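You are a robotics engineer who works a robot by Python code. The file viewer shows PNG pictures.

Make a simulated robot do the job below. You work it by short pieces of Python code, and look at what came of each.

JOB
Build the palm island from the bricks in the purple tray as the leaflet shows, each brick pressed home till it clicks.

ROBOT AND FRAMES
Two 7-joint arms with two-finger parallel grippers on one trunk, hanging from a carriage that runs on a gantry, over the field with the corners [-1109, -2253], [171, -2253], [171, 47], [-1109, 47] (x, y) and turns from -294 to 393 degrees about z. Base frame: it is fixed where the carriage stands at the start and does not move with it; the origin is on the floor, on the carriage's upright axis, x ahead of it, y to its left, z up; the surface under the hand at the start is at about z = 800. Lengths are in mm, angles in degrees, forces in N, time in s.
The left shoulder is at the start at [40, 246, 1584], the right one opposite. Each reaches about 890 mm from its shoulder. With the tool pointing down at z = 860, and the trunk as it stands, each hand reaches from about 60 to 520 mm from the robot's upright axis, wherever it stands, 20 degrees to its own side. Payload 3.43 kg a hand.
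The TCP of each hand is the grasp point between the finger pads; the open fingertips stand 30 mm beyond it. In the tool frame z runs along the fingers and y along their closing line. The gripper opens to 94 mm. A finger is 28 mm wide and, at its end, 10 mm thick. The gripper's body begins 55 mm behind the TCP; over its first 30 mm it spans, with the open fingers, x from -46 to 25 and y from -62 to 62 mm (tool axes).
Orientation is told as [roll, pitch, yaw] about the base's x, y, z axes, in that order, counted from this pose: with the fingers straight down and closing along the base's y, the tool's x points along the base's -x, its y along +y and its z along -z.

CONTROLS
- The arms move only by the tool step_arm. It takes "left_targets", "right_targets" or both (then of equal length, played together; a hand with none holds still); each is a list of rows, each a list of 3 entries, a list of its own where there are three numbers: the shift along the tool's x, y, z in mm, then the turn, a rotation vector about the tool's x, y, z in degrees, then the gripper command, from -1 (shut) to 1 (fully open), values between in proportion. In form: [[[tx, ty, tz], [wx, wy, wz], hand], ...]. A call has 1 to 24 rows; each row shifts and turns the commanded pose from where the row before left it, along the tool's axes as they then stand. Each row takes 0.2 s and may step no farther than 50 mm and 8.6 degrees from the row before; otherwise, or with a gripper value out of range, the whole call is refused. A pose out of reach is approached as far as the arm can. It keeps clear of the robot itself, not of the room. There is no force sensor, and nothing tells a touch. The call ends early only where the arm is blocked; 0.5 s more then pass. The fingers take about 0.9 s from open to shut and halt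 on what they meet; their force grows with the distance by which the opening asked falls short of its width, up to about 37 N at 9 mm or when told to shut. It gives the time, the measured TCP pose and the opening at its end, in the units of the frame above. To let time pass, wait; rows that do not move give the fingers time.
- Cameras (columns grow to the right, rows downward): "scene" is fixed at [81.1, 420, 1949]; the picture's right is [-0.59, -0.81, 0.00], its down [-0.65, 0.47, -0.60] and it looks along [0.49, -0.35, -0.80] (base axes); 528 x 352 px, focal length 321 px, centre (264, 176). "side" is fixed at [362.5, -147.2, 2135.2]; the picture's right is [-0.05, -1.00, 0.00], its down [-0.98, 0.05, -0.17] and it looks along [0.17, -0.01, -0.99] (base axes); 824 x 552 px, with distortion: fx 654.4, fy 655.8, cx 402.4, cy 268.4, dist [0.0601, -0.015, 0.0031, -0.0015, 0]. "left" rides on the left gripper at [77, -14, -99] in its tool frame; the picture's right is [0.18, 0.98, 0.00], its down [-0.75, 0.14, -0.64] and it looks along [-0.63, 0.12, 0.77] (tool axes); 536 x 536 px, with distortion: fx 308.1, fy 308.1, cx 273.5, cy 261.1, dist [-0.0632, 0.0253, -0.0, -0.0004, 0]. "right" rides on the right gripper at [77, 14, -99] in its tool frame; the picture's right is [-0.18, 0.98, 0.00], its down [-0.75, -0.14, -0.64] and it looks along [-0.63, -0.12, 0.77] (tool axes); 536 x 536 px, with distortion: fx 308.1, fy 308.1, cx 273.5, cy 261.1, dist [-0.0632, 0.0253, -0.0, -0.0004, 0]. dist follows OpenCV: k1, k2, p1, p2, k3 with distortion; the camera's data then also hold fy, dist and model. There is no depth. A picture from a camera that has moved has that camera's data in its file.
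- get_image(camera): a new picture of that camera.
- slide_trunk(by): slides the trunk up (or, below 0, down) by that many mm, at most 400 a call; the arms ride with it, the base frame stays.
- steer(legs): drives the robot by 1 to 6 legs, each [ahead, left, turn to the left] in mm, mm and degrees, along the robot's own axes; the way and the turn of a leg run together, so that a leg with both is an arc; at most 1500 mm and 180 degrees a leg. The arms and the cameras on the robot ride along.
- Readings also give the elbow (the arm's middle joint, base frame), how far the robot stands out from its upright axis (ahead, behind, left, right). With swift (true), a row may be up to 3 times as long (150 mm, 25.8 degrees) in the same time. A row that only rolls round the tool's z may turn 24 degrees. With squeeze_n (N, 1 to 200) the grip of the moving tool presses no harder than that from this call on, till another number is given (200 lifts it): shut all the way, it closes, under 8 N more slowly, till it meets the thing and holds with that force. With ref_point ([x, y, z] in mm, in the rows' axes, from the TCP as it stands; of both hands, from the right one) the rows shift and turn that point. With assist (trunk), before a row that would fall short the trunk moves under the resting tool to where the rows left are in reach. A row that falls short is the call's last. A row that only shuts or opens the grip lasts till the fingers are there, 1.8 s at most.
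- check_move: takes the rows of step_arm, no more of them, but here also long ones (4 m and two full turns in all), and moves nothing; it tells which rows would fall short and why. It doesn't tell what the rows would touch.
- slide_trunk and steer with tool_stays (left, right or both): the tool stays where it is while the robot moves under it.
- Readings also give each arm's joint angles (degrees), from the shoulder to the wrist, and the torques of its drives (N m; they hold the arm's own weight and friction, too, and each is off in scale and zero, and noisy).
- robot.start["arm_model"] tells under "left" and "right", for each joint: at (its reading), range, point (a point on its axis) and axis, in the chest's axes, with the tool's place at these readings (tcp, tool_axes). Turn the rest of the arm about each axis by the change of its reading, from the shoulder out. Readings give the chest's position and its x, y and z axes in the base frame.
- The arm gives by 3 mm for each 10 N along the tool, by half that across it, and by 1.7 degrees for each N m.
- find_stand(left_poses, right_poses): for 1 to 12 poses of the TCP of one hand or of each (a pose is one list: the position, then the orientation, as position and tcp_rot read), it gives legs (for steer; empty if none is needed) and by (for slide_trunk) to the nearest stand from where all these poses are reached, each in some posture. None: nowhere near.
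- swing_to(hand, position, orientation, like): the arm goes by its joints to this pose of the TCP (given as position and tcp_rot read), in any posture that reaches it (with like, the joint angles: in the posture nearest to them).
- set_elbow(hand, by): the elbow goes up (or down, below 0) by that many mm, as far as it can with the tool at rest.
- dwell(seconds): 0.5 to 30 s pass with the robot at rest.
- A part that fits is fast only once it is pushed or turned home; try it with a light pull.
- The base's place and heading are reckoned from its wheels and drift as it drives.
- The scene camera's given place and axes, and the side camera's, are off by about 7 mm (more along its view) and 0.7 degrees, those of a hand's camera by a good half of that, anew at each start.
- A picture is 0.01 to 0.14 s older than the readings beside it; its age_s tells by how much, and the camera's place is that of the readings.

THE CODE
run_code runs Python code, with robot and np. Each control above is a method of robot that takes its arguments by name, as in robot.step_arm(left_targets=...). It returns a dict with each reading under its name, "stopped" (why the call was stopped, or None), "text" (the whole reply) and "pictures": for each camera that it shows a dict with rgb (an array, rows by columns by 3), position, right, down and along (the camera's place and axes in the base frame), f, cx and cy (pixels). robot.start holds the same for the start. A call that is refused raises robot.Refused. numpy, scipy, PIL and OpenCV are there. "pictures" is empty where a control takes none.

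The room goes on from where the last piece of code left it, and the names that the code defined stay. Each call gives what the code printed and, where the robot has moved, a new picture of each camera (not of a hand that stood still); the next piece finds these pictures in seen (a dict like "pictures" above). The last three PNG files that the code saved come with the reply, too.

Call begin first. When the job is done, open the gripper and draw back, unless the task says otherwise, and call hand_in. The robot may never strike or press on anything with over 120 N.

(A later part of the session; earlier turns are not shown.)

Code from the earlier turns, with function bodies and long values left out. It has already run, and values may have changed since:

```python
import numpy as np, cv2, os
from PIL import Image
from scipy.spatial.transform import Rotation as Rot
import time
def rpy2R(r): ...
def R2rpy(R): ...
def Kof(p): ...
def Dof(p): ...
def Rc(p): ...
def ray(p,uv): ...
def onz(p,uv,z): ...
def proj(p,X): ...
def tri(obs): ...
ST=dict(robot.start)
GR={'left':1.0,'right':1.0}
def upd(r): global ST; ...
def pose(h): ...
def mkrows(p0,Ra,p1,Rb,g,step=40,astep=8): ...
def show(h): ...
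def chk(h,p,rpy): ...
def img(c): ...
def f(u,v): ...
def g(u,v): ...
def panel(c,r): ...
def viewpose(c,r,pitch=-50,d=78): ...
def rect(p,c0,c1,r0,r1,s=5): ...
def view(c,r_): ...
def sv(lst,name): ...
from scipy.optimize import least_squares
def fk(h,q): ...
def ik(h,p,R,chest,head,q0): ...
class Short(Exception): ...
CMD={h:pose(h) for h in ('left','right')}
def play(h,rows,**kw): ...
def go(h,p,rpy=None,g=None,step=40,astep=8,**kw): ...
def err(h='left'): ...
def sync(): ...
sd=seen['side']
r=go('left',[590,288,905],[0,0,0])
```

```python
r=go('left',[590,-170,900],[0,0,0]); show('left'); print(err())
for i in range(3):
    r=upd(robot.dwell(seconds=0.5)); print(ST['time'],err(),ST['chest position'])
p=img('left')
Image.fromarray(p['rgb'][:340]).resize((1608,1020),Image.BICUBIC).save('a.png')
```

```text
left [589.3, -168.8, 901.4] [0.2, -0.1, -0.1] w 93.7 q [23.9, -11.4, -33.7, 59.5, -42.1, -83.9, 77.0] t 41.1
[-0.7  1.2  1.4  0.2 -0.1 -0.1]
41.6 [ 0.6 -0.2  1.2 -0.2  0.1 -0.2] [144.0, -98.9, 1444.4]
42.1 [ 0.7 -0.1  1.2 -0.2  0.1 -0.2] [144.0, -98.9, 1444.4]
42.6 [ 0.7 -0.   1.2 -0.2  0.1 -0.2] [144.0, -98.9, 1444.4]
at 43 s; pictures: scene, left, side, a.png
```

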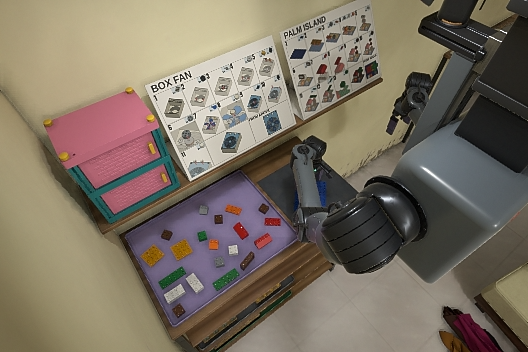

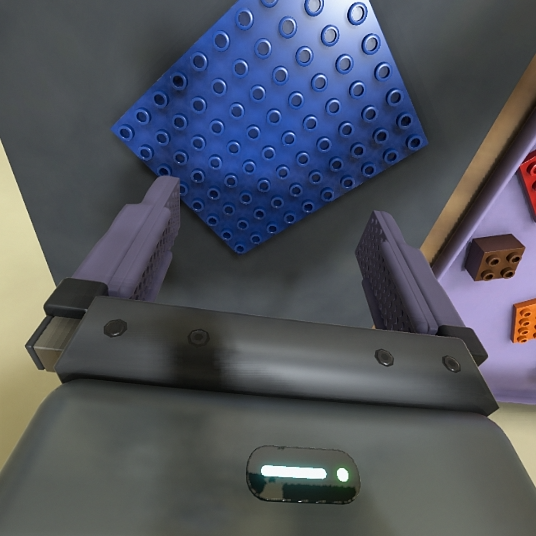

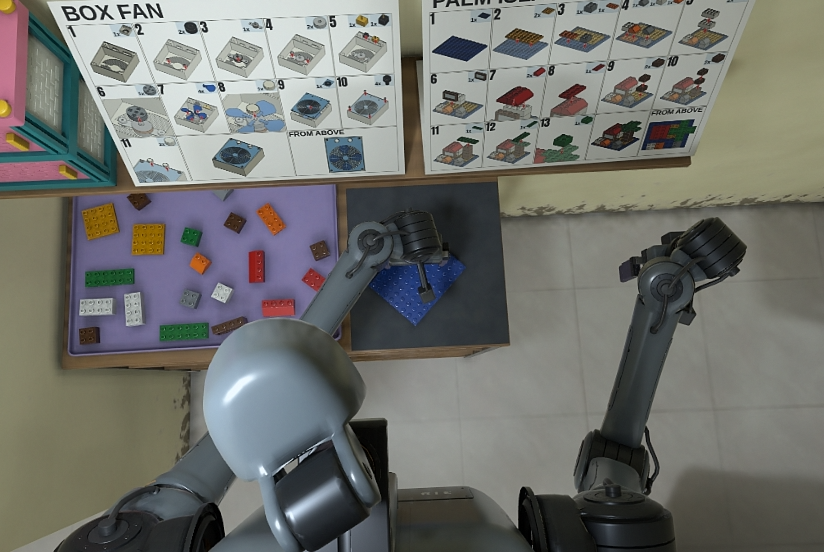

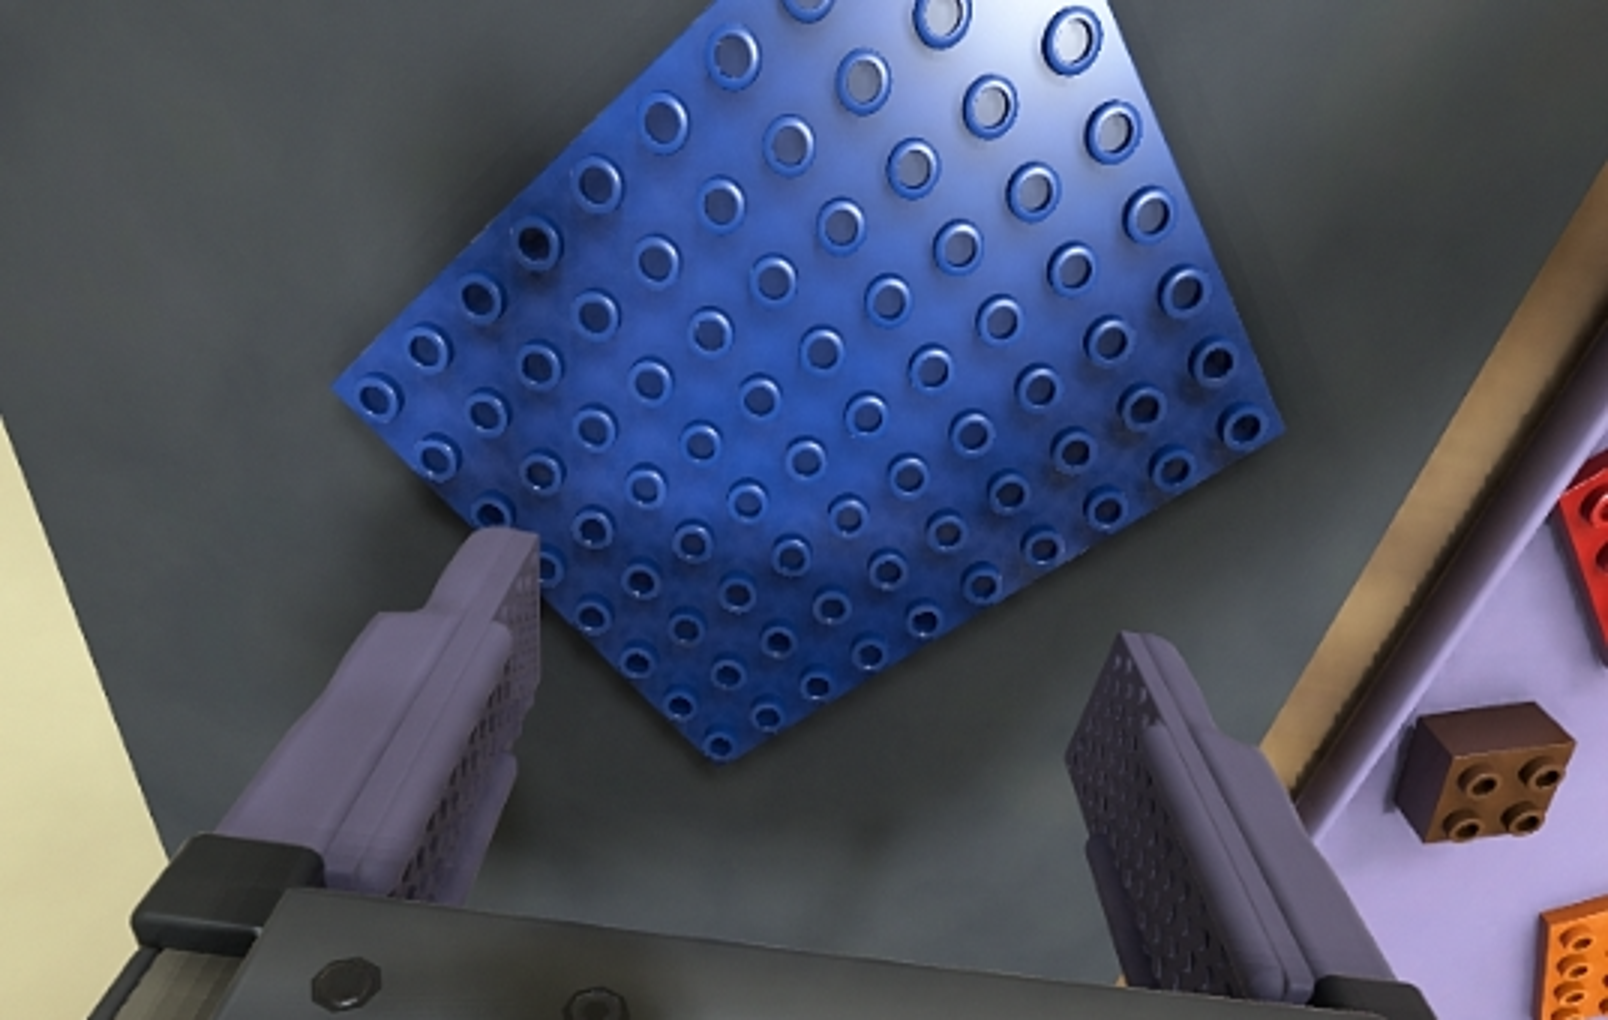

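```python
def snap(c='left',settle=0):
    if settle: upd(robot.dwell(seconds=settle))
    r=robot.get_image(camera=c); p=dict(r['pictures'][c])
    if c+'_position' in r: upd(r)
    if c in('left','right'):
        p['tp'],p['tR']=pose(c); p['w']=ST[c+'_gripper_width']; p['cmd']=CMD[c]; p['q']=list(ST[c+'_joint angles']); p['hand']=c
    return p
r=robot.get_image(camera='left'); print(r.keys())
p=snap()
print(p['tR'].T@(p['position']-p['tp']), p['tR'].T@Rc(p))
K=Kof(p);D=Dof(p)
def T(R,t):
    M=np.eye(4);M[:3,:3]=R;M[:3,3]=t;return M
inv=np.linalg.inv
def app(M,X): return np.asarray(X,float)@M[:3,:3].T+M[:3,3]
def pj(Xc):
    Xc=np.asarray(Xc,float); x=Xc[...,0]/Xc[...,2];y=Xc[...,1]/Xc[...,2]
    r2=x*x+y*y;k=1+D[0]*r2+D[1]*r2*r2
    xd=x*k+2*D[2]*x*y+D[3]*(r2+2*x*x); yd=y*k+D[2]*(r2+2*y*y)+2*D[3]*x*y
    return np.stack([K[0,0]*xd+K[0,2],K[1,1]*yd+K[1,2]],-1)
ob=np.array([[.5,.5],[.5,7.5],[9.5,.5],[9.5,5.5],[6.5,7.5],[5.5,.5]])*16
ob=np.c_[ob,np.zeros(len(ob))]
ip=(np.array([[720,746],[378,398],[1243,427],[1075,40],[734,58],[983,585]])-1)/3.
ok,rv,tv=cv2.solvePnP(ob,ip,K,D,flags=cv2.SOLVEPNP_IPPE)
rv,tv=cv2.solvePnPRefineLM(ob,ip,K,D,rv,tv)
Tcp=T(cv2.Rodrigues(rv)[0],tv.ravel()); print(pj(app(Tcp,ob))-ip)
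Twp=T(Rc(p),p['position'])@Tcp; print(Twp, Rot.from_matrix(Twp[:3,:3]).as_euler('xyz',degrees=True))
def rectify(rgb,Tco,x0,x1,y0,y1,z,s=8):
    xs=np.arange(x0,x1,1/s);ys=np.arange(y1,y0,-1/s);U,V=np.meshgrid(xs,ys)
    uv=pj(app(Tco,np.stack([U,V,np.full_like(U,z)],-1))).astype(np.float32)
    return cv2.remap(rgb,uv[...,0],uv[...,1],cv2.INTER_CUBIC)
Image.fromarray(rectify(p['rgb'],Tcp,-8,168,-8,136,0,8)).save('a.png')
CAL=[p]
```

```text
dict_keys(['stopped', 'text', 'taken', 'pictures'])
[  79.32  -16.13 -100.11] [[ 0.19 -0.75 -0.63]
 [ 0.98  0.14  0.12]
 [-0.   -0.64  0.77]]
[[ 0.34 -0.2 ]
 [-0.21  0.08]
 [ 0.25  0.05]
 [-0.43  0.46]
 [ 0.14 -0.51]
 [ 0.04  0.09]]
[[  -0.73   -0.69   -0.01  675.02]
 [   0.69   -0.73    0.   -184.33]
 [  -0.01   -0.01    1.    806.39]
 [   0.      0.      0.      1.  ]] [ -0.4    0.51 136.52]
at 43 s; pictures: a.png
```

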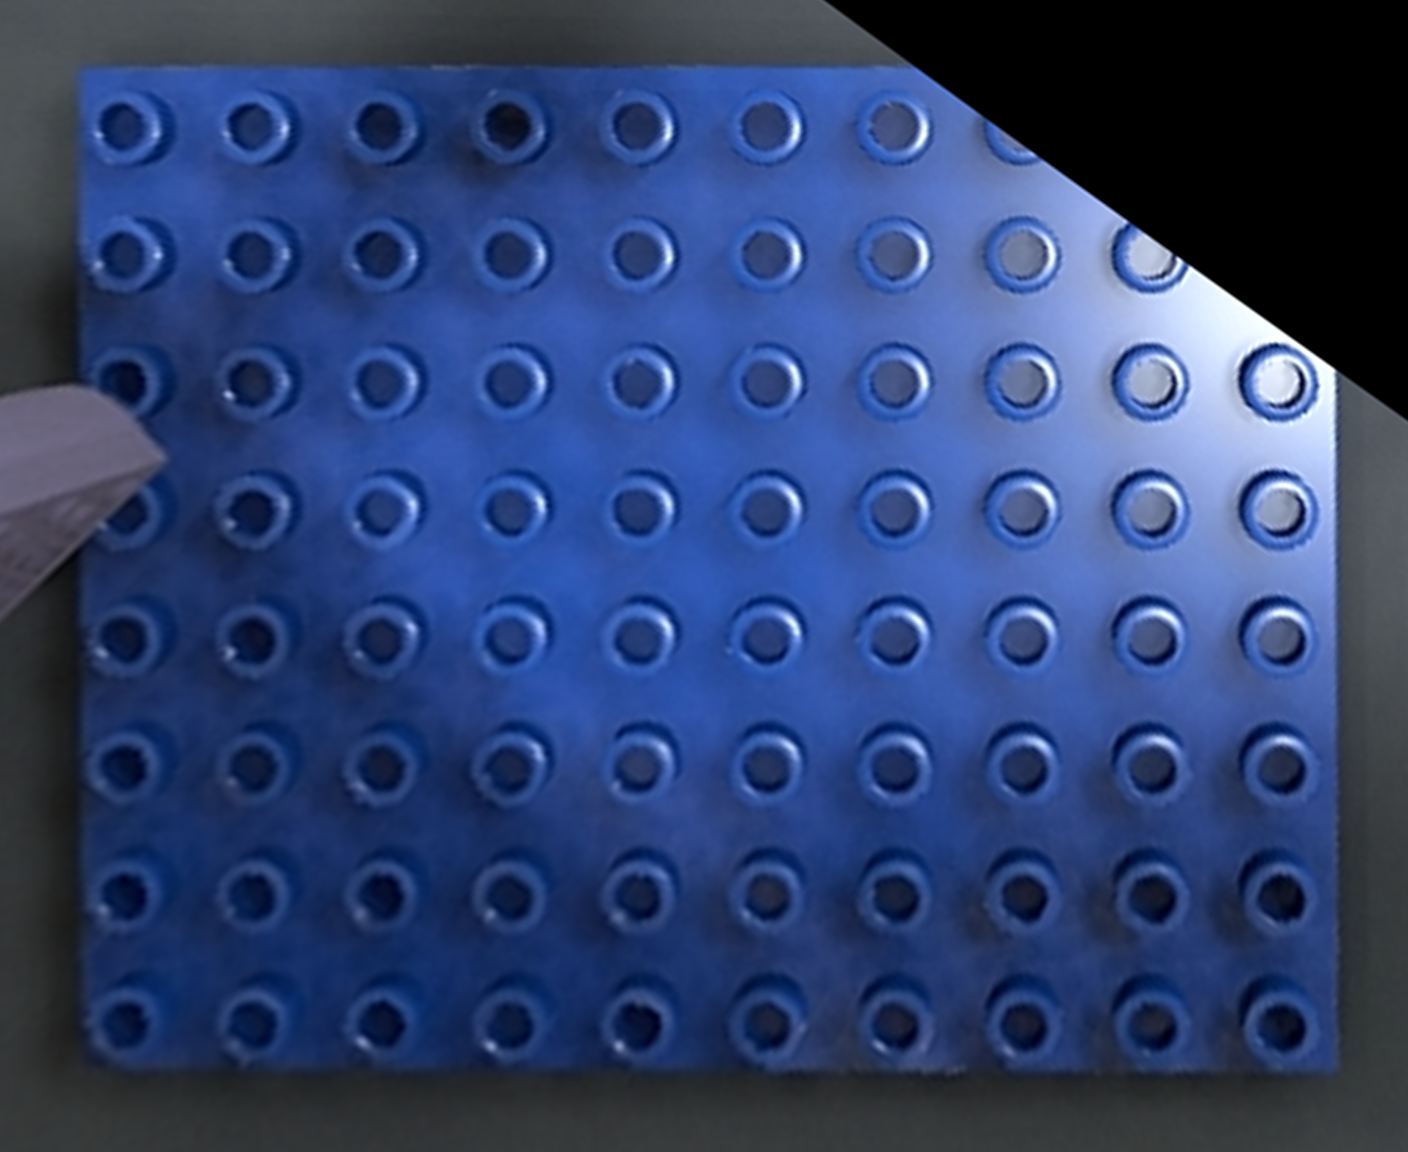

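```python
S_=6
def ringk(rads,sig=0.3,n=36):
    ax=np.arange(-n,n+1)/S_;X,Y=np.meshgrid(ax,ax);r=np.hypot(X,Y)+1e-9
    w=sum(a*np.exp(-(r-r0)**2/2/sig**2)/r0 for r0,a in rads); w/=w.sum()
    c=X/r;s=Y/r
    return [(w*(c*c-0.3*s*s)).astype(np.float32),(w*2.6*c*s).astype(np.float32),(w*(s*s-0.3*c*c)).astype(np.float32)]
RK=ringk([(3.05,1.0),(4.7,0.5)])
def findstud(f32,Tco,X,rng=2.0):
    n=36+int(rng*S_)+4
    ax=np.arange(-n,n+1)/S_;U,V=np.meshgrid(ax,ax)
    uv=pj(app(Tco,np.stack([X[0]+U,X[1]+V,np.full_like(U,X[2])],-1))).astype(np.float32)
    pa=cv2.remap(f32,uv[...,0],uv[...,1],cv2.INTER_CUBIC,borderMode=cv2.BORDER_REPLICATE)
    pa=cv2.GaussianBlur(pa,(0,0),0.8)
    gx=cv2.Sobel(pa,-1,1,0)/8*S_;gy=cv2.Sobel(pa,-1,0,1)/8*S_
    a=(gx*gx).sum(-1);b=(gx*gy).sum(-1);c=(gy*gy).sum(-1)
    tr=a+c; e=np.percentile(tr[n-30:n+31,n-30:n+31],70)+1e-3
    nm=1/(tr+e)
    sc=sum(cv2.filter2D((m*nm).astype(np.float32),-1,k) for m,k in zip((a,b,c),RK))
    m=int(rng*S_);w=sc[n-m:n+m+1,n-m:n+m+1]
    i,j=np.unravel_index(w.argmax(),w.shape)
    if i in(0,2*m) or j in(0,2*m): return None
    dy=0.5*(w[i-1,j]-w[i+1,j])/(w[i-1,j]-2*w[i,j]+w[i+1,j]);dx=0.5*(w[i,j-1]-w[i,j+1])/(w[i,j-1]-2*w[i,j]+w[i,j+1])
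    return np.array([(j+dx-m)/S_,(i+dy-m)/S_]),w[i,j]
def F32(p):
    if 'f32' not in p: p['f32']=np.sqrt(p['rgb'].astype(np.float32)+8)*16
    return p['f32']
def detect(p,Tco,pts,rng=2.0,thr=0.2):
    out=[]
    for k,X in enumerate(pts):
        uv=pj(app(Tco,X))
        if not(10<uv[0]<526 and 10<uv[1]<300): continue
        r=findstud(F32(p),Tco,X,rng)
        if r is None or r[1]<thr: continue
        out.append((k,pj(app(Tco,np.array(X)+[r[0][0],r[0][1],0])),r[1],r[0]))
    return out
def dT(x): return T(Rot.from_rotvec(np.array(x[3:6])*np.pi/180).as_matrix(),x[:3])
def pnp(p,Tco,pts,rngs=(3,1.5),thr=0.25):
    pts=np.array(pts,float)
    for rng in rngs:
        d=detect(p,Tco,pts,rng,thr)
        X=pts[[a[0] for a in d]];uv=np.array([a[1] for a in d])
        s=least_squares(lambda x:(pj(app(Tco@dT(x),X))-uv).ravel(),np.zeros(6),loss='cauchy',f_scale=0.4)
        Tco=Tco@dT(s.x)
    e=np.linalg.norm(s.fun.reshape(-1,2),axis=1)
    return Tco,X[e<1],uv[e<1],e,d
BASE=np.array([[16*i+8,16*j+8,0.] for i in range(10) for j in range(8)])
t0=time.time();Tcp,X,uv,e,d=pnp(p,Tcp,BASE);print(time.time()-t0,len(d),len(X),np.median(e),np.sort([a[2] for a in d]).round(2))
Twp=T(Rc(p),p['position'])@Tcp; print(Twp[:3,3], Rot.from_matrix(Twp[:3,:3]).as_euler('xyz',degrees=True))
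poses=[([600,-170,880],[0,0,-25]),([590,-200,870],[0,0,-45]),([580,-215,900],[0,0,-85]),([590,-150,860],[0,0,20]),([585,-150,900],[0,0,45]),([570,-170,860],[0,15,0]),([590,-170,860],[0,-15,0]),([590,-170,870],[15,0,0]),([590,-170,870],[-15,0,0]),([580,-180,855],[0,0,0])]
for a,b in poses: print(a,b,chk('left',a,b)[:150])
```

```text
5.891159772872925 75 69 0.10531990139012536 [0.33 0.42 0.43 0.43 0.43 0.44 0.44 0.45 0.45 0.45 0.45 0.46 0.46 0.46 0.46 0.47 0.47 0.47 0.47 0.47 0.47 0.47 0.47 0.47 0.48 0.48 0.48 0.48 0.48 0.48 0.48
 0.48 0.48 0.48 0.49 0.49 0.49 0.49 0.49 0.49 0.5  0.5  0.5  0.5  0.5  0.5  0.5  0.5  0.5  0.5  0.5  0.5  0.51 0.51 0.51 0.51 0.51 0.51 0.51 0.51 0.52 0.52
 0.52 0.52 0.52 0.52 0.53 0.53 0.53 0.53 0.53 0.53 0.53 0.54 0.55]
[ 674.93 -184.48  806.89] [ -0.23   0.3  136.57]
[600, -170, 880] [0, 0, -25] every row is in reach
[590, -200, 870] [0, 0, -45] every row is in reach
[580, -215, 900] [0, 0, -85] every row is in reach
[590, -150, 860] [0, 0, 20] every row is in reach
[585, -150, 900] [0, 0, 45] every row is in reach
[570, -170, 860] [0, 15, 0] every row is in reach
[590, -170, 860] [0, -15, 0] every row is in reach
[590, -170, 870] [15, 0, 0] left hand would fall short: row 1 (row 1: the arm would meet the robot's body; short by 8.0 mm and 4.0 degrees; the last pose is in reach with the tru
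[590, -170, 870] [-15, 0, 0] every row is in reach
[580, -180, 855] [0, 0, 0] every row is in reach
at 43 s; pictures: scene, side
```

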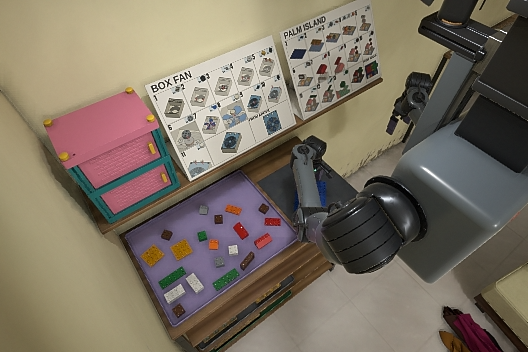

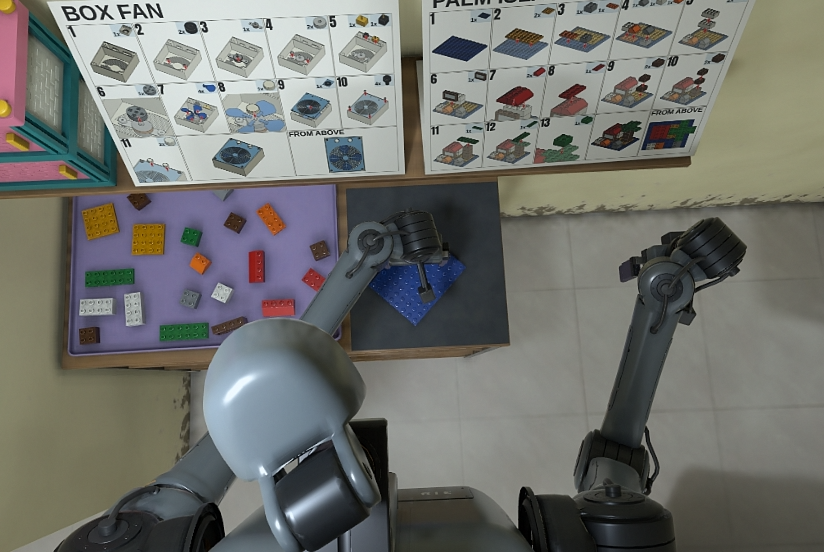

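```python
cv2.setNumThreads(1)
CAL=[p]
poses=[([600,-170,880],[0,0,-25]),([590,-200,870],[0,0,-45]),([580,-215,900],[0,0,-85]),([580,-180,855],[0,0,0]),([590,-150,860],[0,0,20]),([585,-150,900],[0,0,45]),([570,-170,865],[0,13,0]),([590,-170,865],[0,-15,0]),([590,-170,875],[-15,0,0]),([590,-170,880],[0,0,0])]
for a,b in poses:
    t=chk('left',a,b)
    if 'every row' not in t: print(a,b,t[:200]); continue
    go('left',a,b); q=snap(settle=0.8); CAL.append(q)
    print(a,b,err(),q['tR'].T@(q['position']-q['tp']),q['q'])
```

```text
[600, -170, 880] [0, 0, -25] [-0.6  -0.    0.9   0.14 -0.18 -0.1 ] [  77.38  -14.67 -100.59] [30.3, -10.6, -39.2, 49.6, -47.7, -74.9, 60.8]
[590, -200, 870] [0, 0, -45] [-1.   -0.3   1.3   0.21 -0.07 -0.  ] [  75.48  -15.28 -100.02] [35.0, -14.0, -47.0, 40.6, -48.1, -67.8, 47.4]
[580, -215, 900] [0, 0, -85] [-2.6  1.6  1.7  0.   0.  -0.2] [  76.33  -15.07 -100.1 ] [39.9, -14.6, -52.9, 41.7, -63.8, -64.0, 26.7]
[580, -180, 855] [0, 0, 0] [-2.2  2.   0.4  0.   0.1 -0.4] [ 77.46 -16.14 -99.56] [25.5, -11.1, -40.3, 51.0, -34.9, -75.0, 74.7]
[590, -150, 860] [0, 0, 20] [-0.9   1.8   2.7  -0.03  0.09  0.1 ] [ 78.7  -14.39 -98.96] [21.4, -9.1, -35.1, 57.8, -28.4, -79.3, 83.9]
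[585, -150, 900] [0, 0, 45] [-2.5   1.7   1.6   0.    0.14 -0.2 ] [ 78.4  -14.88 -99.09] [18.2, -9.7, -31.1, 67.3, -34.2, -87.5, 111.4]
[570, -170, 865] [0, 13, 0] [-0.7   0.2   1.8   0.29  0.    0.03] [ 77.41 -14.29 -99.2 ] [34.9, -16.2, -29.7, 32.5, -54.6, -75.6, 85.4]
[590, -170, 865] [0, -15, 0] [-0.2   0.1   1.2   0.1  -0.1  -0.07] [ 77.54 -13.9  -98.73] [29.7, -0.5, -62.2, 63.5, -34.5, -67.2, 93.7]
[590, -170, 875] [-15, 0, 0] [-2.9  1.8  0.7  0.1 -0.1 -0.1] [ 75.95 -15.92 -97.83] [27.5, -3.5, -39.6, 56.9, -55.9, -57.9, 92.3]
[590, -170, 880] [0, 0, 0] [ 0.1  0.6  0.3 -0.1  0.1 -0.1] [  78.25  -14.41 -100.64] [32.0, -9.5, -42.7, 49.3, -55.5, -71.5, 95.5]
at 65 s; pictures: scene, left, side
```

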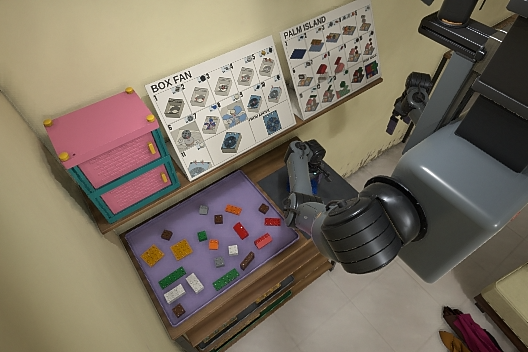

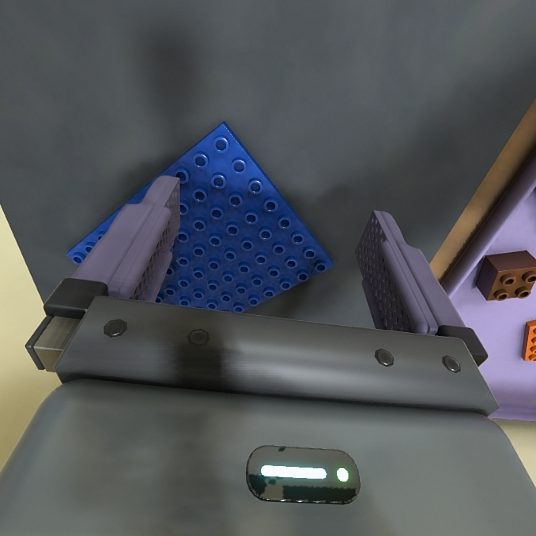

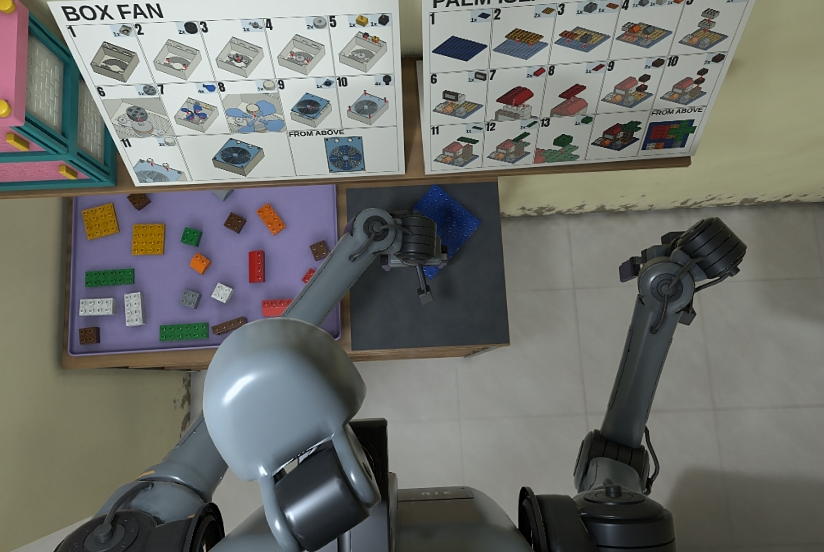

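```python
ims=[q['rgb'][:340].copy() for q in CAL]
for i,m in enumerate(ims): cv2.putText(m,str(i),(10,30),0,1,(255,255,0),2)
ims.append(np.zeros_like(ims[0]))
Image.fromarray(np.vstack([np.hstack(ims[i:i+3]) for i in range(0,12,3)])).save('a.png')
```

```text
at 65 s; pictures: a.png
```

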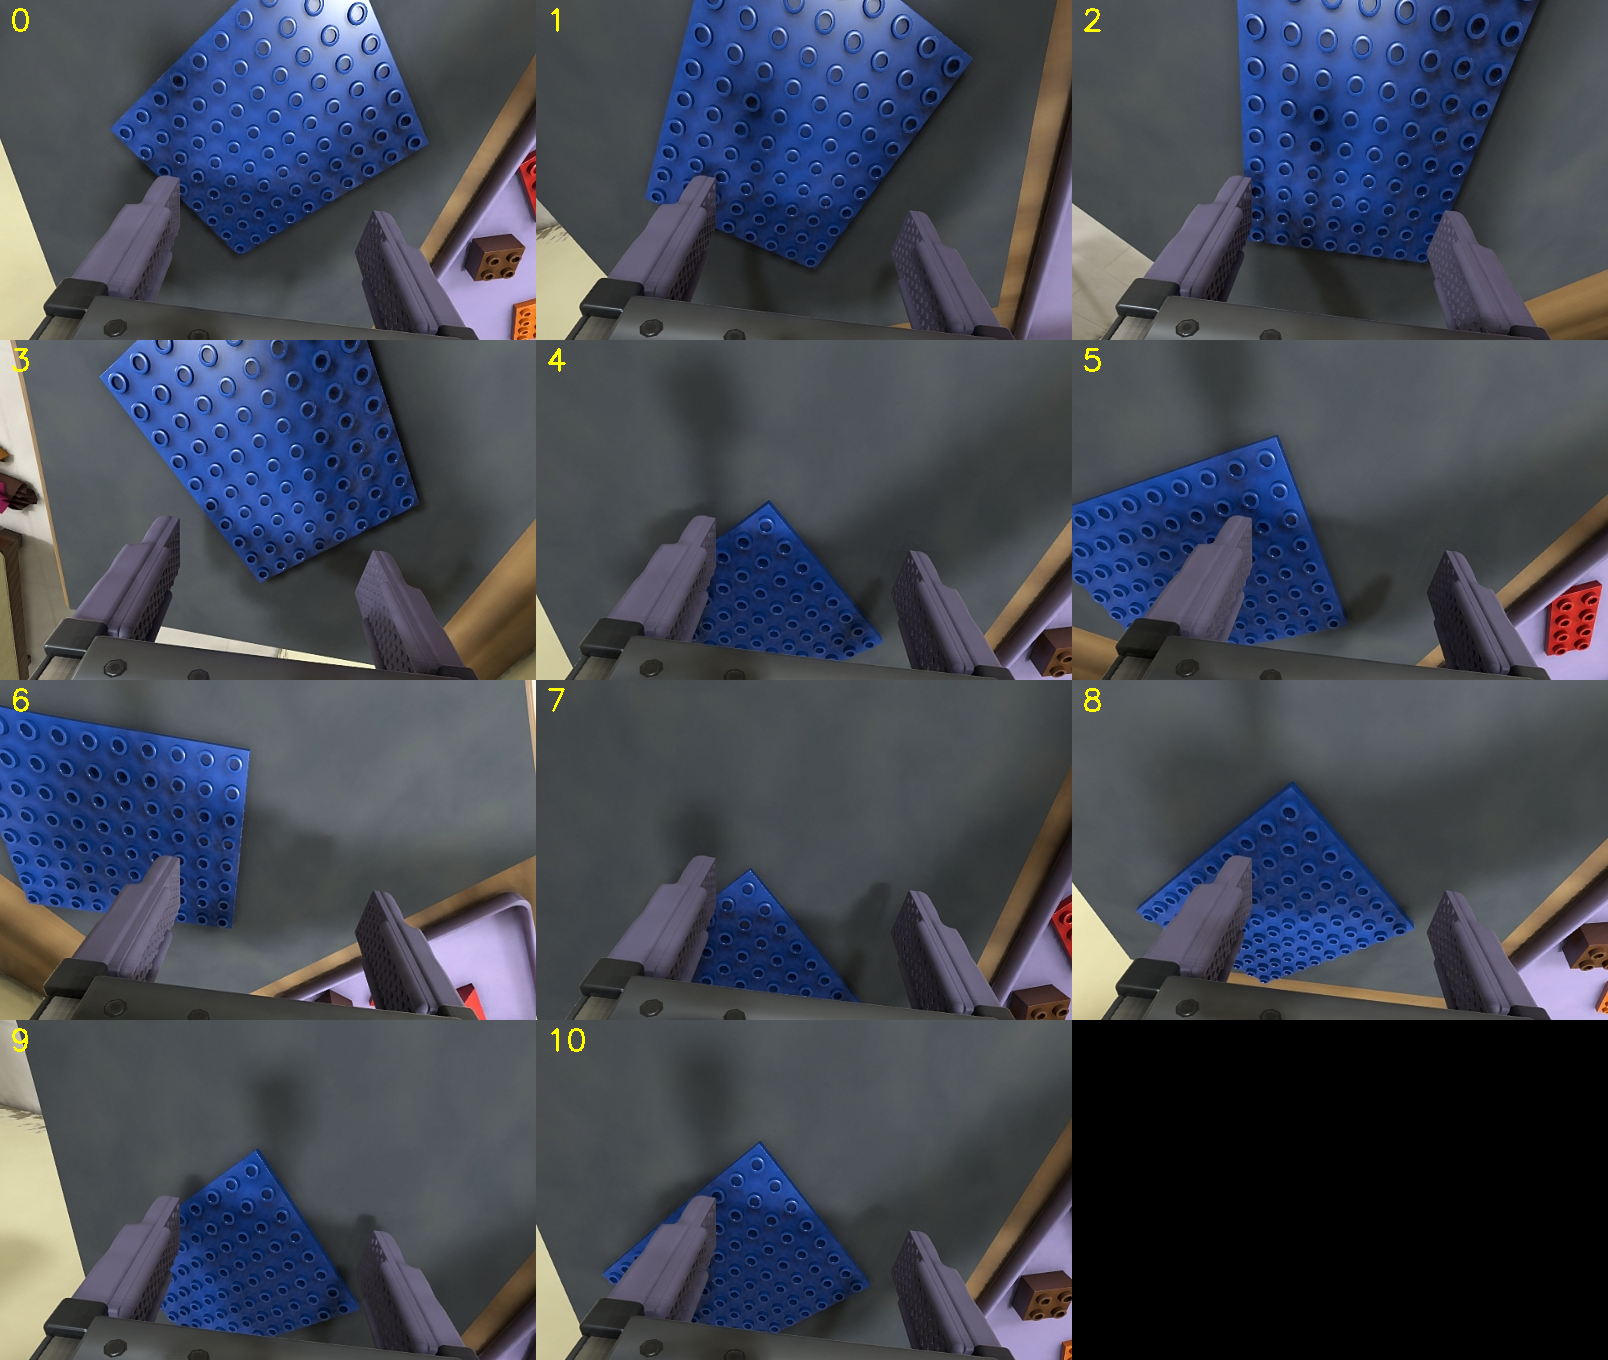

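```python
# gripper mask (fixed part) for wide-open fingers
def gmask_open():
    m=np.zeros((536,536),np.uint8)
    cv2.fillPoly(m,[np.array([[150,172],[184,172],[184,235],[162,300],[380,322],[352,248],[370,207],[392,210],[425,248],[470,325],[536,340],[536,536],[0,536],[0,300],[60,275],[120,203]])],1)
    return m
GM=gmask_open()
def detect(p,Tco,pts,rng=2.0,thr=0.2,mask=None):
    out=[];mask=p.get('mask',GM) if mask is None else mask
    ring=np.array([[5*np.cos(a),5*np.sin(a),0] for a in np.arange(8)*np.pi/4])
    for k,X in enumerate(pts):
        Xc=app(Tco,X+ring)
        if Xc[:,2].min()<30: continue
        uv=pj(Xc)
        if uv.min()<1 or uv.max()>534: continue
        if mask[uv[:,1].astype(int),uv[:,0].astype(int)].any(): continue
        r=findstud(F32(p),Tco,X,rng)
        if r is None or r[1]<thr: continue
        out.append((k,pj(app(Tco,np.array(X)+[r[0][0],r[0][1],0])),r[1],r[0]))
    return out
def camT(p): return T(Rc(p),p['position'])
Twp1=Twp.copy()
q=CAL[10]
c1=onz(q,(221.5,145),807); c2=onz(q,(319,263),807); print(c1,c2,np.linalg.norm(c1-c2))
v=(c1-c2)/np.linalg.norm(c1-c2); u=np.cross(v,[0,0,1]); Twp2=T(np.array([u,v,[0,0,1]]).T,c2-u*152-v*8)
print(Twp2)
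t0=time.time()
for i,q in enumerate(CAL):
    W=Twp1 if i<4 else Twp2
    Tc,X,uv,e,d=pnp(q,inv(camT(q))@W,BASE,rngs=(4,1.5),thr=0.3)
    q['Tcp']=Tc;q['X']=X;q['uv']=uv
    W2=camT(q)@Tc; print(i,len(d),len(X),np.median(e).round(2),app(W2,[80,64,0]),Rot.from_matrix(W2[:3,:3]).as_euler('xyz',degrees=True))
print(time.time()-t0)
```

```text
[ 576.47 -202.02  807.  ] [ 650.65 -124.23  807.  ] 107.49094653093502
[[  -0.72   -0.69    0.    766.18]
 [   0.69   -0.72    0.   -223.34]
 [   0.      0.      1.    807.  ]
 [   0.      0.      0.      1.  ]]
0 72 67 0.1 [ 572.84 -175.96  806.22] [ -0.23   0.29 136.57]
1 63 63 0.11 [ 574.27 -177.17  806.95] [ -0.15   0.42 136.49]
2 20 19 0.29 [ 574.49 -180.53  805.16] [  2.29   0.75 136.32]
Traceback (most recent call last):
  File "code22", line 30, in <module>
    Tc,X,uv,e,d=pnp(q,inv(camT(q))@W,BASE,rngs=(4,1.5),thr=0.3)
                ~~~^^^^^^^^^^^^^^^^^^^^^^^^^^^^^^^^^^^^^^^^^^^^
  File "code19", line 43, in pnp
    s=least_squares(lambda x:(pj(app(Tco@dT(x),X))-uv).ravel(),np.zeros(6),loss='cauchy',f_scale=0.4)
  File "code19", line 43, in <lambda>
    s=least_squares(lambda x:(pj(app(Tco@dT(x),X))-uv).ravel(),np.zeros(6),loss='cauchy',f_scale=0.4)
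                              ~~~~~~~~~~~~~~~~~~~~^~~
ValueError: operands could not be broadcast together with shapes (0,2) (0,)
at 65 s; pictures: none, as the robot has not moved
```

```python
from scipy.ndimage import map_coordinates
def scoremap(p,Tco,x0,x1,y0,y1,z,mask=None):
    mask=p.get('mask',GM) if mask is None else mask
    xs=np.arange(x0,x1,1/S_);ys=np.arange(y0,y1,1/S_);U,V=np.meshgrid(xs,ys)
    Xc=app(Tco,np.stack([U,V,np.full_like(U,z)],-1))
    uv=pj(Xc).astype(np.float32)
    pa=cv2.remap(F32(p),uv[...,0],uv[...,1],cv2.INTER_CUBIC,borderMode=cv2.BORDER_REPLICATE)
    ok=cv2.remap((1-mask).astype(np.float32),uv[...,0],uv[...,1],cv2.INTER_NEAREST)
    pa=cv2.GaussianBlur(pa,(0,0),0.8)
    gx=cv2.Sobel(pa,-1,1,0)/8*S_;gy=cv2.Sobel(pa,-1,0,1)/8*S_
    a=(gx*gx).sum(-1);b=(gx*gy).sum(-1);c=(gy*gy).sum(-1)
    tr=a+c; e=cv2.GaussianBlur(np.sqrt(tr),(0,0),12)**2+4
    nm=ok/(tr+e)
    return sum(cv2.filter2D((m*nm).astype(np.float32),-1,k) for m,k in zip((a,b,c),RK))
def coarse(p,Tco,pts,rng=7,arng=2,astep=0.5):
    pts=np.array(pts,float);c=pts[:,:2].mean(0);maps=[]
    for z in np.unique(pts[:,2]):
        P=pts[pts[:,2]==z][:,:2];m=rng+8+np.radians(arng)*np.abs(P-c).max()
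        lo=P.min(0)-m;hi=P.max(0)+m
        maps.append((P,lo,scoremap(p,Tco,lo[0],hi[0],lo[1],hi[1],z)))
    n=int(rng*S_);best=(-1e9,)
    for a in np.arange(-arng,arng+1e-6,astep):
        R2=Rot.from_euler('z',a,degrees=True).as_matrix()[:2,:2];acc=np.zeros((2*n+1,2*n+1),np.float32)
        for P,lo,sm in maps:
            for X in np.round((((P-c)@R2.T+c)-lo)*S_).astype(int):
                w=sm[X[1]-n:X[1]+n+1,X[0]-n:X[0]+n+1]
                if w.shape==acc.shape: acc+=w
        i,j=np.unravel_index(acc.argmax(),acc.shape)
        if acc[i,j]>best[0]: best=(acc[i,j],a,(j-n)/S_,(i-n)/S_)
    R=Rot.from_euler('z',best[1],degrees=True).as_matrix();c3=np.r_[c,0]
    return Tco@T(R,c3-R@c3+[best[2],best[3],0]),np.array(best)
t0=time.time()
for i,q in enumerate(CAL):
    W=Twp1 if i<4 else Twp2
    Tc,b=coarse(q,inv(camT(q))@W,BASE,rng=7.5)
    try: Tc,X,uv,e,d=pnp(q,Tc,BASE,rngs=(2.5,1.2),thr=0.3)
    except Exception as ex: print(i,ex,b); continue
    q['Tcp']=Tc;q['X']=X;q['uv']=uv
    W2=camT(q)@Tc; print(i,b,len(d),len(X),np.median(e).round(2),app(W2,[80,64,0]),Rot.from_matrix(W2[:3,:3]).as_euler('xyz',degrees=True))
print(time.time()-t0)
```

```text
0 [44.21  0.    0.    0.  ] 72 67 0.1 [ 572.84 -175.96  806.22] [ -0.23   0.29 136.57]
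1 [39.15  0.   -2.17 -0.17] 63 63 0.11 [ 574.27 -177.17  806.95] [ -0.15   0.42 136.49]
2 [36.25  0.   -4.5   2.  ] 60 60 0.09 [ 574.4  -180.42  807.24] [ -0.22   0.47 136.4 ]
3 [39.59  0.   -1.67  5.67] 66 65 0.08 [ 570.14 -181.06  806.89] [ -0.07   0.34 136.54]
4 [19.03  0.   -0.17 -2.67] 25 25 0.06 [ 666.31 -212.73  806.88] [ -0.15   0.2  136.17]
5 [27.15 -0.5   1.67 -4.67] 37 37 0.08 [ 665.8  -209.82  807.47] [ -0.32   0.07 136.12]
6 [35.47  0.    3.5  -4.  ] 59 59 0.08 [ 665.02 -209.18  805.99] [ -0.24   0.03 136.15]
7 [10.31 -0.5   0.5  -2.33] 14 14 0.06 [ 665.64 -212.24  806.95] [ -0.17   0.22 136.06]
8 [27.78  0.   -2.17 -5.83] 51 51 0.06 [ 668.66 -211.89  807.95] [ -0.2    0.22 136.08]
9 [30.55 -0.5  -1.83 -1.67] 49 49 0.08 [ 667.47 -214.61  806.04] [ -0.22   0.21 136.06]
10 [25.12 -0.5  -1.   -3.83] 39 39 0.07 [ 667.15 -212.35  807.54] [ -0.34   0.33 136.03]
50.835846185684204
at 65 s; pictures: none, as the robot has not moved
```

```python
Mn=np.array([[0.1827,0.9832,0],[-0.7533,0.14,-0.6426],[-0.6318,0.1174,0.7662]]).T
u_,_,vt=np.linalg.svd(Mn);TCn=T(u_@vt,[77,-14,-99])
def yawT(x,y,z,a): return T(Rot.from_euler('z',a,degrees=True).as_matrix(),[x,y,z])
def logT(M): return np.r_[M[:3,3],np.degrees(Rot.from_matrix(M[:3,:3]).as_rotvec())]
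srcs={'tcp':lambda q:T(q['tR'],q['tp']),'cam':lambda q:camT(q)@inv(TCn),'cmd':lambda q:T(q['cmd'][1],q['cmd'][0])}
SOL={}
for nm,fn in srcs.items():
    def res(x,full=False):
        TC=dT(x[:6])@TCn;o=[]
        for i,q in enumerate(CAL):
            W=yawT(x[6],x[7],x[12],x[8]) if i<4 else yawT(x[9],x[10],x[12],x[11])
            Tt=W@inv(q['Tcp'])@inv(TC); A=fn(q)
            o.append(np.r_[A[:3,3]-Tt[:3,3],np.degrees(Rot.from_matrix(A[:3,:3]@Tt[:3,:3].T).as_rotvec())])
        o=np.array(o)
        return o if full else np.r_[(o*[1,1,1,7,7,7]).ravel(),x[:3]/4*0.6]
    s=least_squares(res,np.r_[np.zeros(6),675,-184,136.5,766,-223,136,807])
    SOL[nm]=s.x;print(nm,s.x,'sd',np.sqrt(np.diag(inv(s.jac.T@s.jac)))*np.std(s.fun));print(res(s.x,True),res(s.x,True).std(0))
```

```text
tcp [   5.19   -0.71   -4.49    0.06    0.4    -0.02  671.48 -183.98  136.37  764.05 -221.71  136.03  810.7 ] sd [0.44 0.45 1.28 0.02 0.03 0.19 0.48 0.6  0.19 0.5  0.84 0.19 1.28]
[[-0.07  0.19 -1.07 -0.19  0.07 -0.01]
 [ 0.15 -0.02 -0.47 -0.08 -0.18 -0.01]
 [-0.18 -0.09  0.09  0.1  -0.06 -0.07]
 [ 0.09 -0.08 -0.06  0.05 -0.2   0.09]
 [-0.22  0.43  0.07 -0.04 -0.1  -0.14]
 [ 0.4   0.38  1.14 -0.12  0.01  0.08]
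 [-0.12  0.11 -0.31 -0.1   0.02  0.07]
 [-0.   -0.67  1.17 -0.08 -0.05 -0.12]
 [ 0.59 -0.31  0.3   0.02  0.06  0.11]
 [-1.21  0.35  0.06  0.02  0.09 -0.02]
 [ 0.56 -0.28 -0.91  0.06 -0.06  0.01]] [0.47 0.32 0.68 0.08 0.09 0.08]
cam [   4.43   -1.47   -6.28    0.05    0.33    0.03  670.69 -185.79  136.48  764.26 -223.2   136.06  812.99] sd [0.45 0.46 1.3  0.03 0.03 0.19 0.48 0.61 0.2  0.5  0.85 0.19 1.3 ]
[[-0.81 -0.24 -0.38 -0.08 -0.04  0.07]
 [ 0.5   0.69  0.41 -0.08 -0.09 -0.01]
 [ 1.04 -1.09  0.74  0.04 -0.22 -0.1 ]
 [-0.73  0.64  0.33  0.14 -0.22  0.04]
 [-0.61 -0.56 -0.21 -0.08  0.08  0.08]
 [-0.4   0.79  0.6   0.03  0.02  0.03]
 [ 0.27  0.02 -0.82 -0.11  0.01  0.07]
 [ 0.23  0.04  0.58 -0.08  0.05 -0.02]
 [ 0.19  0.4  -0.54 -0.04  0.03 -0.02]
 [ 0.41 -0.66 -0.92 -0.04  0.01 -0.1 ]
 [-0.09 -0.01  0.23 -0.03 -0.14 -0.05]] [0.55 0.58 0.57 0.07 0.1  0.06]
cmd [   4.26   -1.85   -4.83    0.      0.43   -0.06  672.37 -185.32  136.54  766.56 -223.35  136.17  809.81] sd [0.61 0.63 1.77 0.03 0.03 0.26 0.66 0.82 0.27 0.68 1.16 0.26 1.77]
[[-0.69  0.63 -1.04  0.07 -0.01  0.06]
 [ 0.27  0.12 -0.14 -0.15 -0.01 -0.04]
 [-0.25  0.33  0.01 -0.05 -0.01 -0.2 ]
 [ 0.67 -1.08 -0.53  0.08 -0.26  0.16]
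 [ 0.5  -0.6   0.89  0.02 -0.17  0.15]
 [ 0.23 -0.09 -0.33 -0.04 -0.04 -0.12]
 [ 1.51  0.35 -0.69 -0.07 -0.06  0.17]
 [-0.7   0.13  0.37 -0.31 -0.03 -0.27]
 [-0.79  0.53  0.56 -0.03  0.19  0.1 ]
 [ 0.24 -0.38  0.87 -0.02  0.23 -0.03]
 [-0.99  0.06  0.02  0.22 -0.13  0.  ]] [0.73 0.49 0.6  0.13 0.13 0.14]
at 65 s; pictures: none, as the robot has not moved
```

```python
xs_=(SOL['tcp']+SOL['cam'])/2
TC=dT(xs_[:6])@TCn; print(TC)
r=upd(robot.steer(legs=[[-100,0,0]])); r=upd(robot.slide_trunk(by=80)); upd(robot.dwell(seconds=0.5)); sync(); show('left'); print(ST['chest position'])
off=np.array(ST['chest position'])-[144,-99,1444.4]
for a,b in poses[:3]: go('left',np.array(a)+off,b); show('left')
p0,Ra=CMD['left']
rows=mkrows(p0,Ra,np.array(poses[3][0])+off,rpy2R(poses[3][1]),1)
for row in rows:
    t=ST['time'];r=play('left',[row]); print(round(ST['time']-t,1),err(),ST['left_joint angles'],ST['chest position'][2])
```

```text
[[   0.18   -0.76   -0.63   81.17]
 [   0.98    0.14    0.12  -14.99]
 [  -0.     -0.64    0.77 -104.89]
 [   0.      0.      0.      1.  ]]
left [490.3, -167.6, 960.8] [0.2, 0.0, 0.0] w 93.7 q [32.0, -9.6, -43.0, 49.2, -55.2, -71.9, 95.5] t 68.2
[44.1, -99.7, 1523.9]
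left [499.9, -171.6, 960.8] [0.1, -0.3, -25.2] w 93.7 q [37.8, -10.2, -49.5, 43.0, -58.6, -64.2, 77.1] t 69.5
left [489.4, -201.1, 949.6] [0.2, -0.2, -45.0] w 93.7 q [41.3, -15.0, -57.1, 34.2, -55.3, -57.2, 59.6] t 70.4
left [477.7, -215.7, 979.5] [-0.1, -0.2, -85.0] w 93.7 q [46.0, -15.4, -64.8, 37.3, -66.7, -51.2, 36.1] t 71.8
0.5 [-1.5   1.72  0.09 -0.1  -0.02  0.17] [44.7, -14.8, -63.0, 37.9, -65.5, -53.0, 41.7] 1523.9
0.5 [-1.3   0.74 -1.52 -0.13  0.06  0.05] [43.5, -14.2, -61.3, 38.4, -64.3, -54.8, 47.0] 1523.9
0.7 [-0.5   0.85  0.17 -0.13 -0.18  0.22] [42.6, -13.8, -60.3, 38.8, -63.3, -55.8, 53.3] 1523.9
0.5 [-2.5  -1.23 -0.44 -0.14  0.02  0.19] [41.3, -13.5, -58.5, 39.3, -61.7, -57.5, 58.4] 1523.9
0.6 [-0.1   1.19 -1.75 -0.07 -0.07  0.16] [40.1, -13.0, -56.7, 39.8, -60.0, -59.2, 63.1] 1523.9
0.6 [-0.8  -1.29 -0.45 -0.06 -0.08 -0.06] [38.7, -12.7, -54.8, 40.6, -58.2, -61.0, 67.9] 1523.9
0.7 [-0.8  -0.87 -0.76 -0.09  0.05 -0.09] [37.3, -12.4, -53.1, 41.0, -56.0, -62.5, 72.4] 1523.9
0.6 [ 0.3  -1.65  0.13 -0.    0.    0.18] [36.8, -12.0, -52.7, 41.4, -54.9, -62.7, 78.9] 1523.9
0.6 [ 0.1  -1.04 -0.18 -0.12 -0.07  0.15] [35.2, -11.4, -51.0, 42.6, -52.8, -64.3, 83.4] 1523.9
0.6 [-0.3   1.18  1.11 -0.11 -0.09 -0.07] [33.6, -10.8, -49.1, 44.0, -50.7, -66.0, 87.7] 1523.9
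0.5 [ 0.6  0.2  0.2  0.  -0.1  0.3] [32.2, -10.8, -47.8, 44.4, -47.4, -67.1, 91.7] 1523.9
at 78 s; pictures: scene, right, left, side
```

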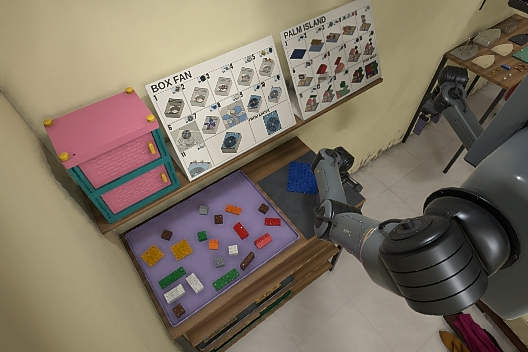

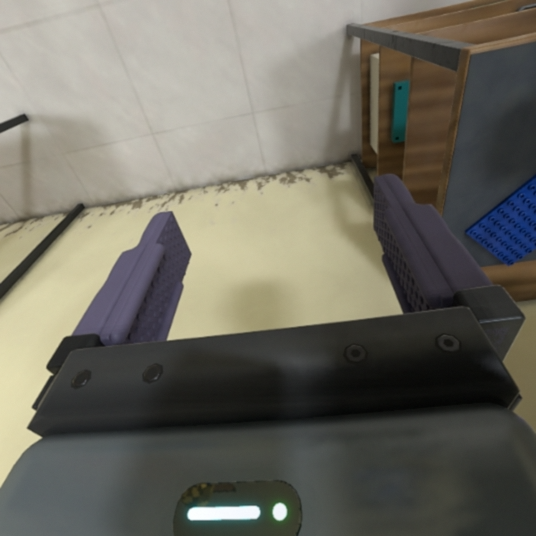

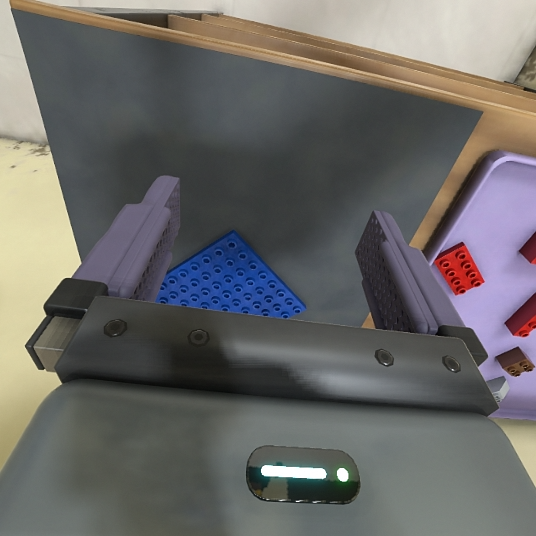

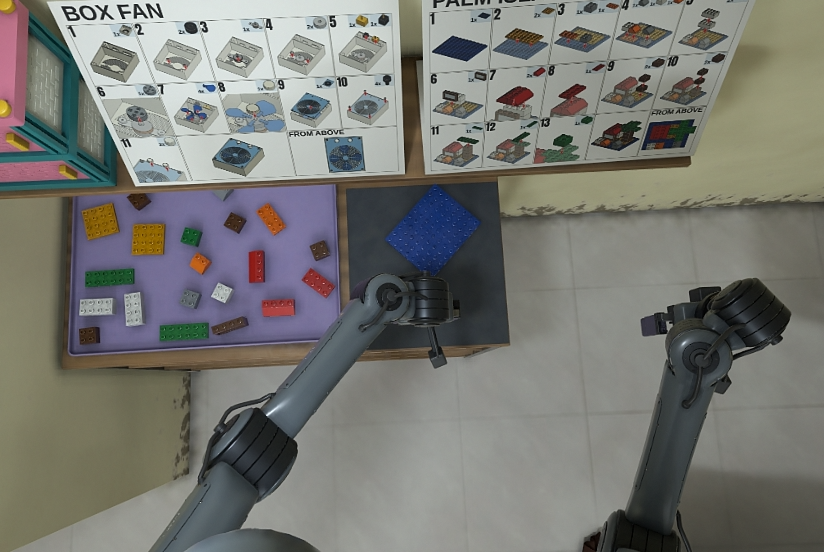

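```python
def settle(t=0.7): upd(robot.dwell(seconds=t))
def rz(a): return Rot.from_euler('z',a,degrees=True).as_matrix()
def base_to(x,y,z=None):
    c=np.array(ST['chest position'])
    if z is not None and z-c[2]>3: upd(robot.slide_trunk(by=float(z-c[2])))
    ax=np.array(ST['chest axes'])
    d=np.array([x-c[0],y-c[1],0])
    if np.linalg.norm(d)>8:
        r=upd(robot.steer(legs=[[float(d@ax[0]),float(d@ax[1]),0]]))
    if z is not None and z-c[2]<-3: upd(robot.slide_trunk(by=float(z-c[2])))
    settle(0.5); sync()
go('left',[520,0,960],[0,0,0],step=30); show('left')
base_to(150,-330); show('left'); print(ST['chest position'],ST['left_elbow'])
base_to(150,-330,1444); show('left')
print(chk('left',[755,-222,865],[0,0,0]),chk('left',[755,-222,830],[0,0,0]))
```

```text
left [519.8, -1.4, 960.3] [-0.1, -0.2, 0.2] w 93.7 q [27.8, 6.7, -30.4, 61.8, -71.2, -69.9, 95.3] t 80.0
left [624.5, -234.3, 961.5] [0.1, -0.3, -0.4] w 93.7 q [27.8, 6.7, -30.4, 61.8, -71.2, -70.0, 95.3] t 82.5
[148.9, -327.6, 1523.6] [373.0, -57.7, 1240.0]
left [625.0, -234.5, 882.0] [0.1, -0.3, -0.4] w 93.7 q [27.9, 6.7, -30.5, 61.8, -71.6, -70.0, 95.7] t 84.6
every row is in reach left hand would fall short: row 2 (row 2: the arm is stretched; short by 20.0 mm and 0.0 degrees; the last pose is in reach with the trunk moved by -150.0 mm; with assist the robot looks for a place from which the rows are in reach)
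at 85 s; pictures: scene, right, left, side
```

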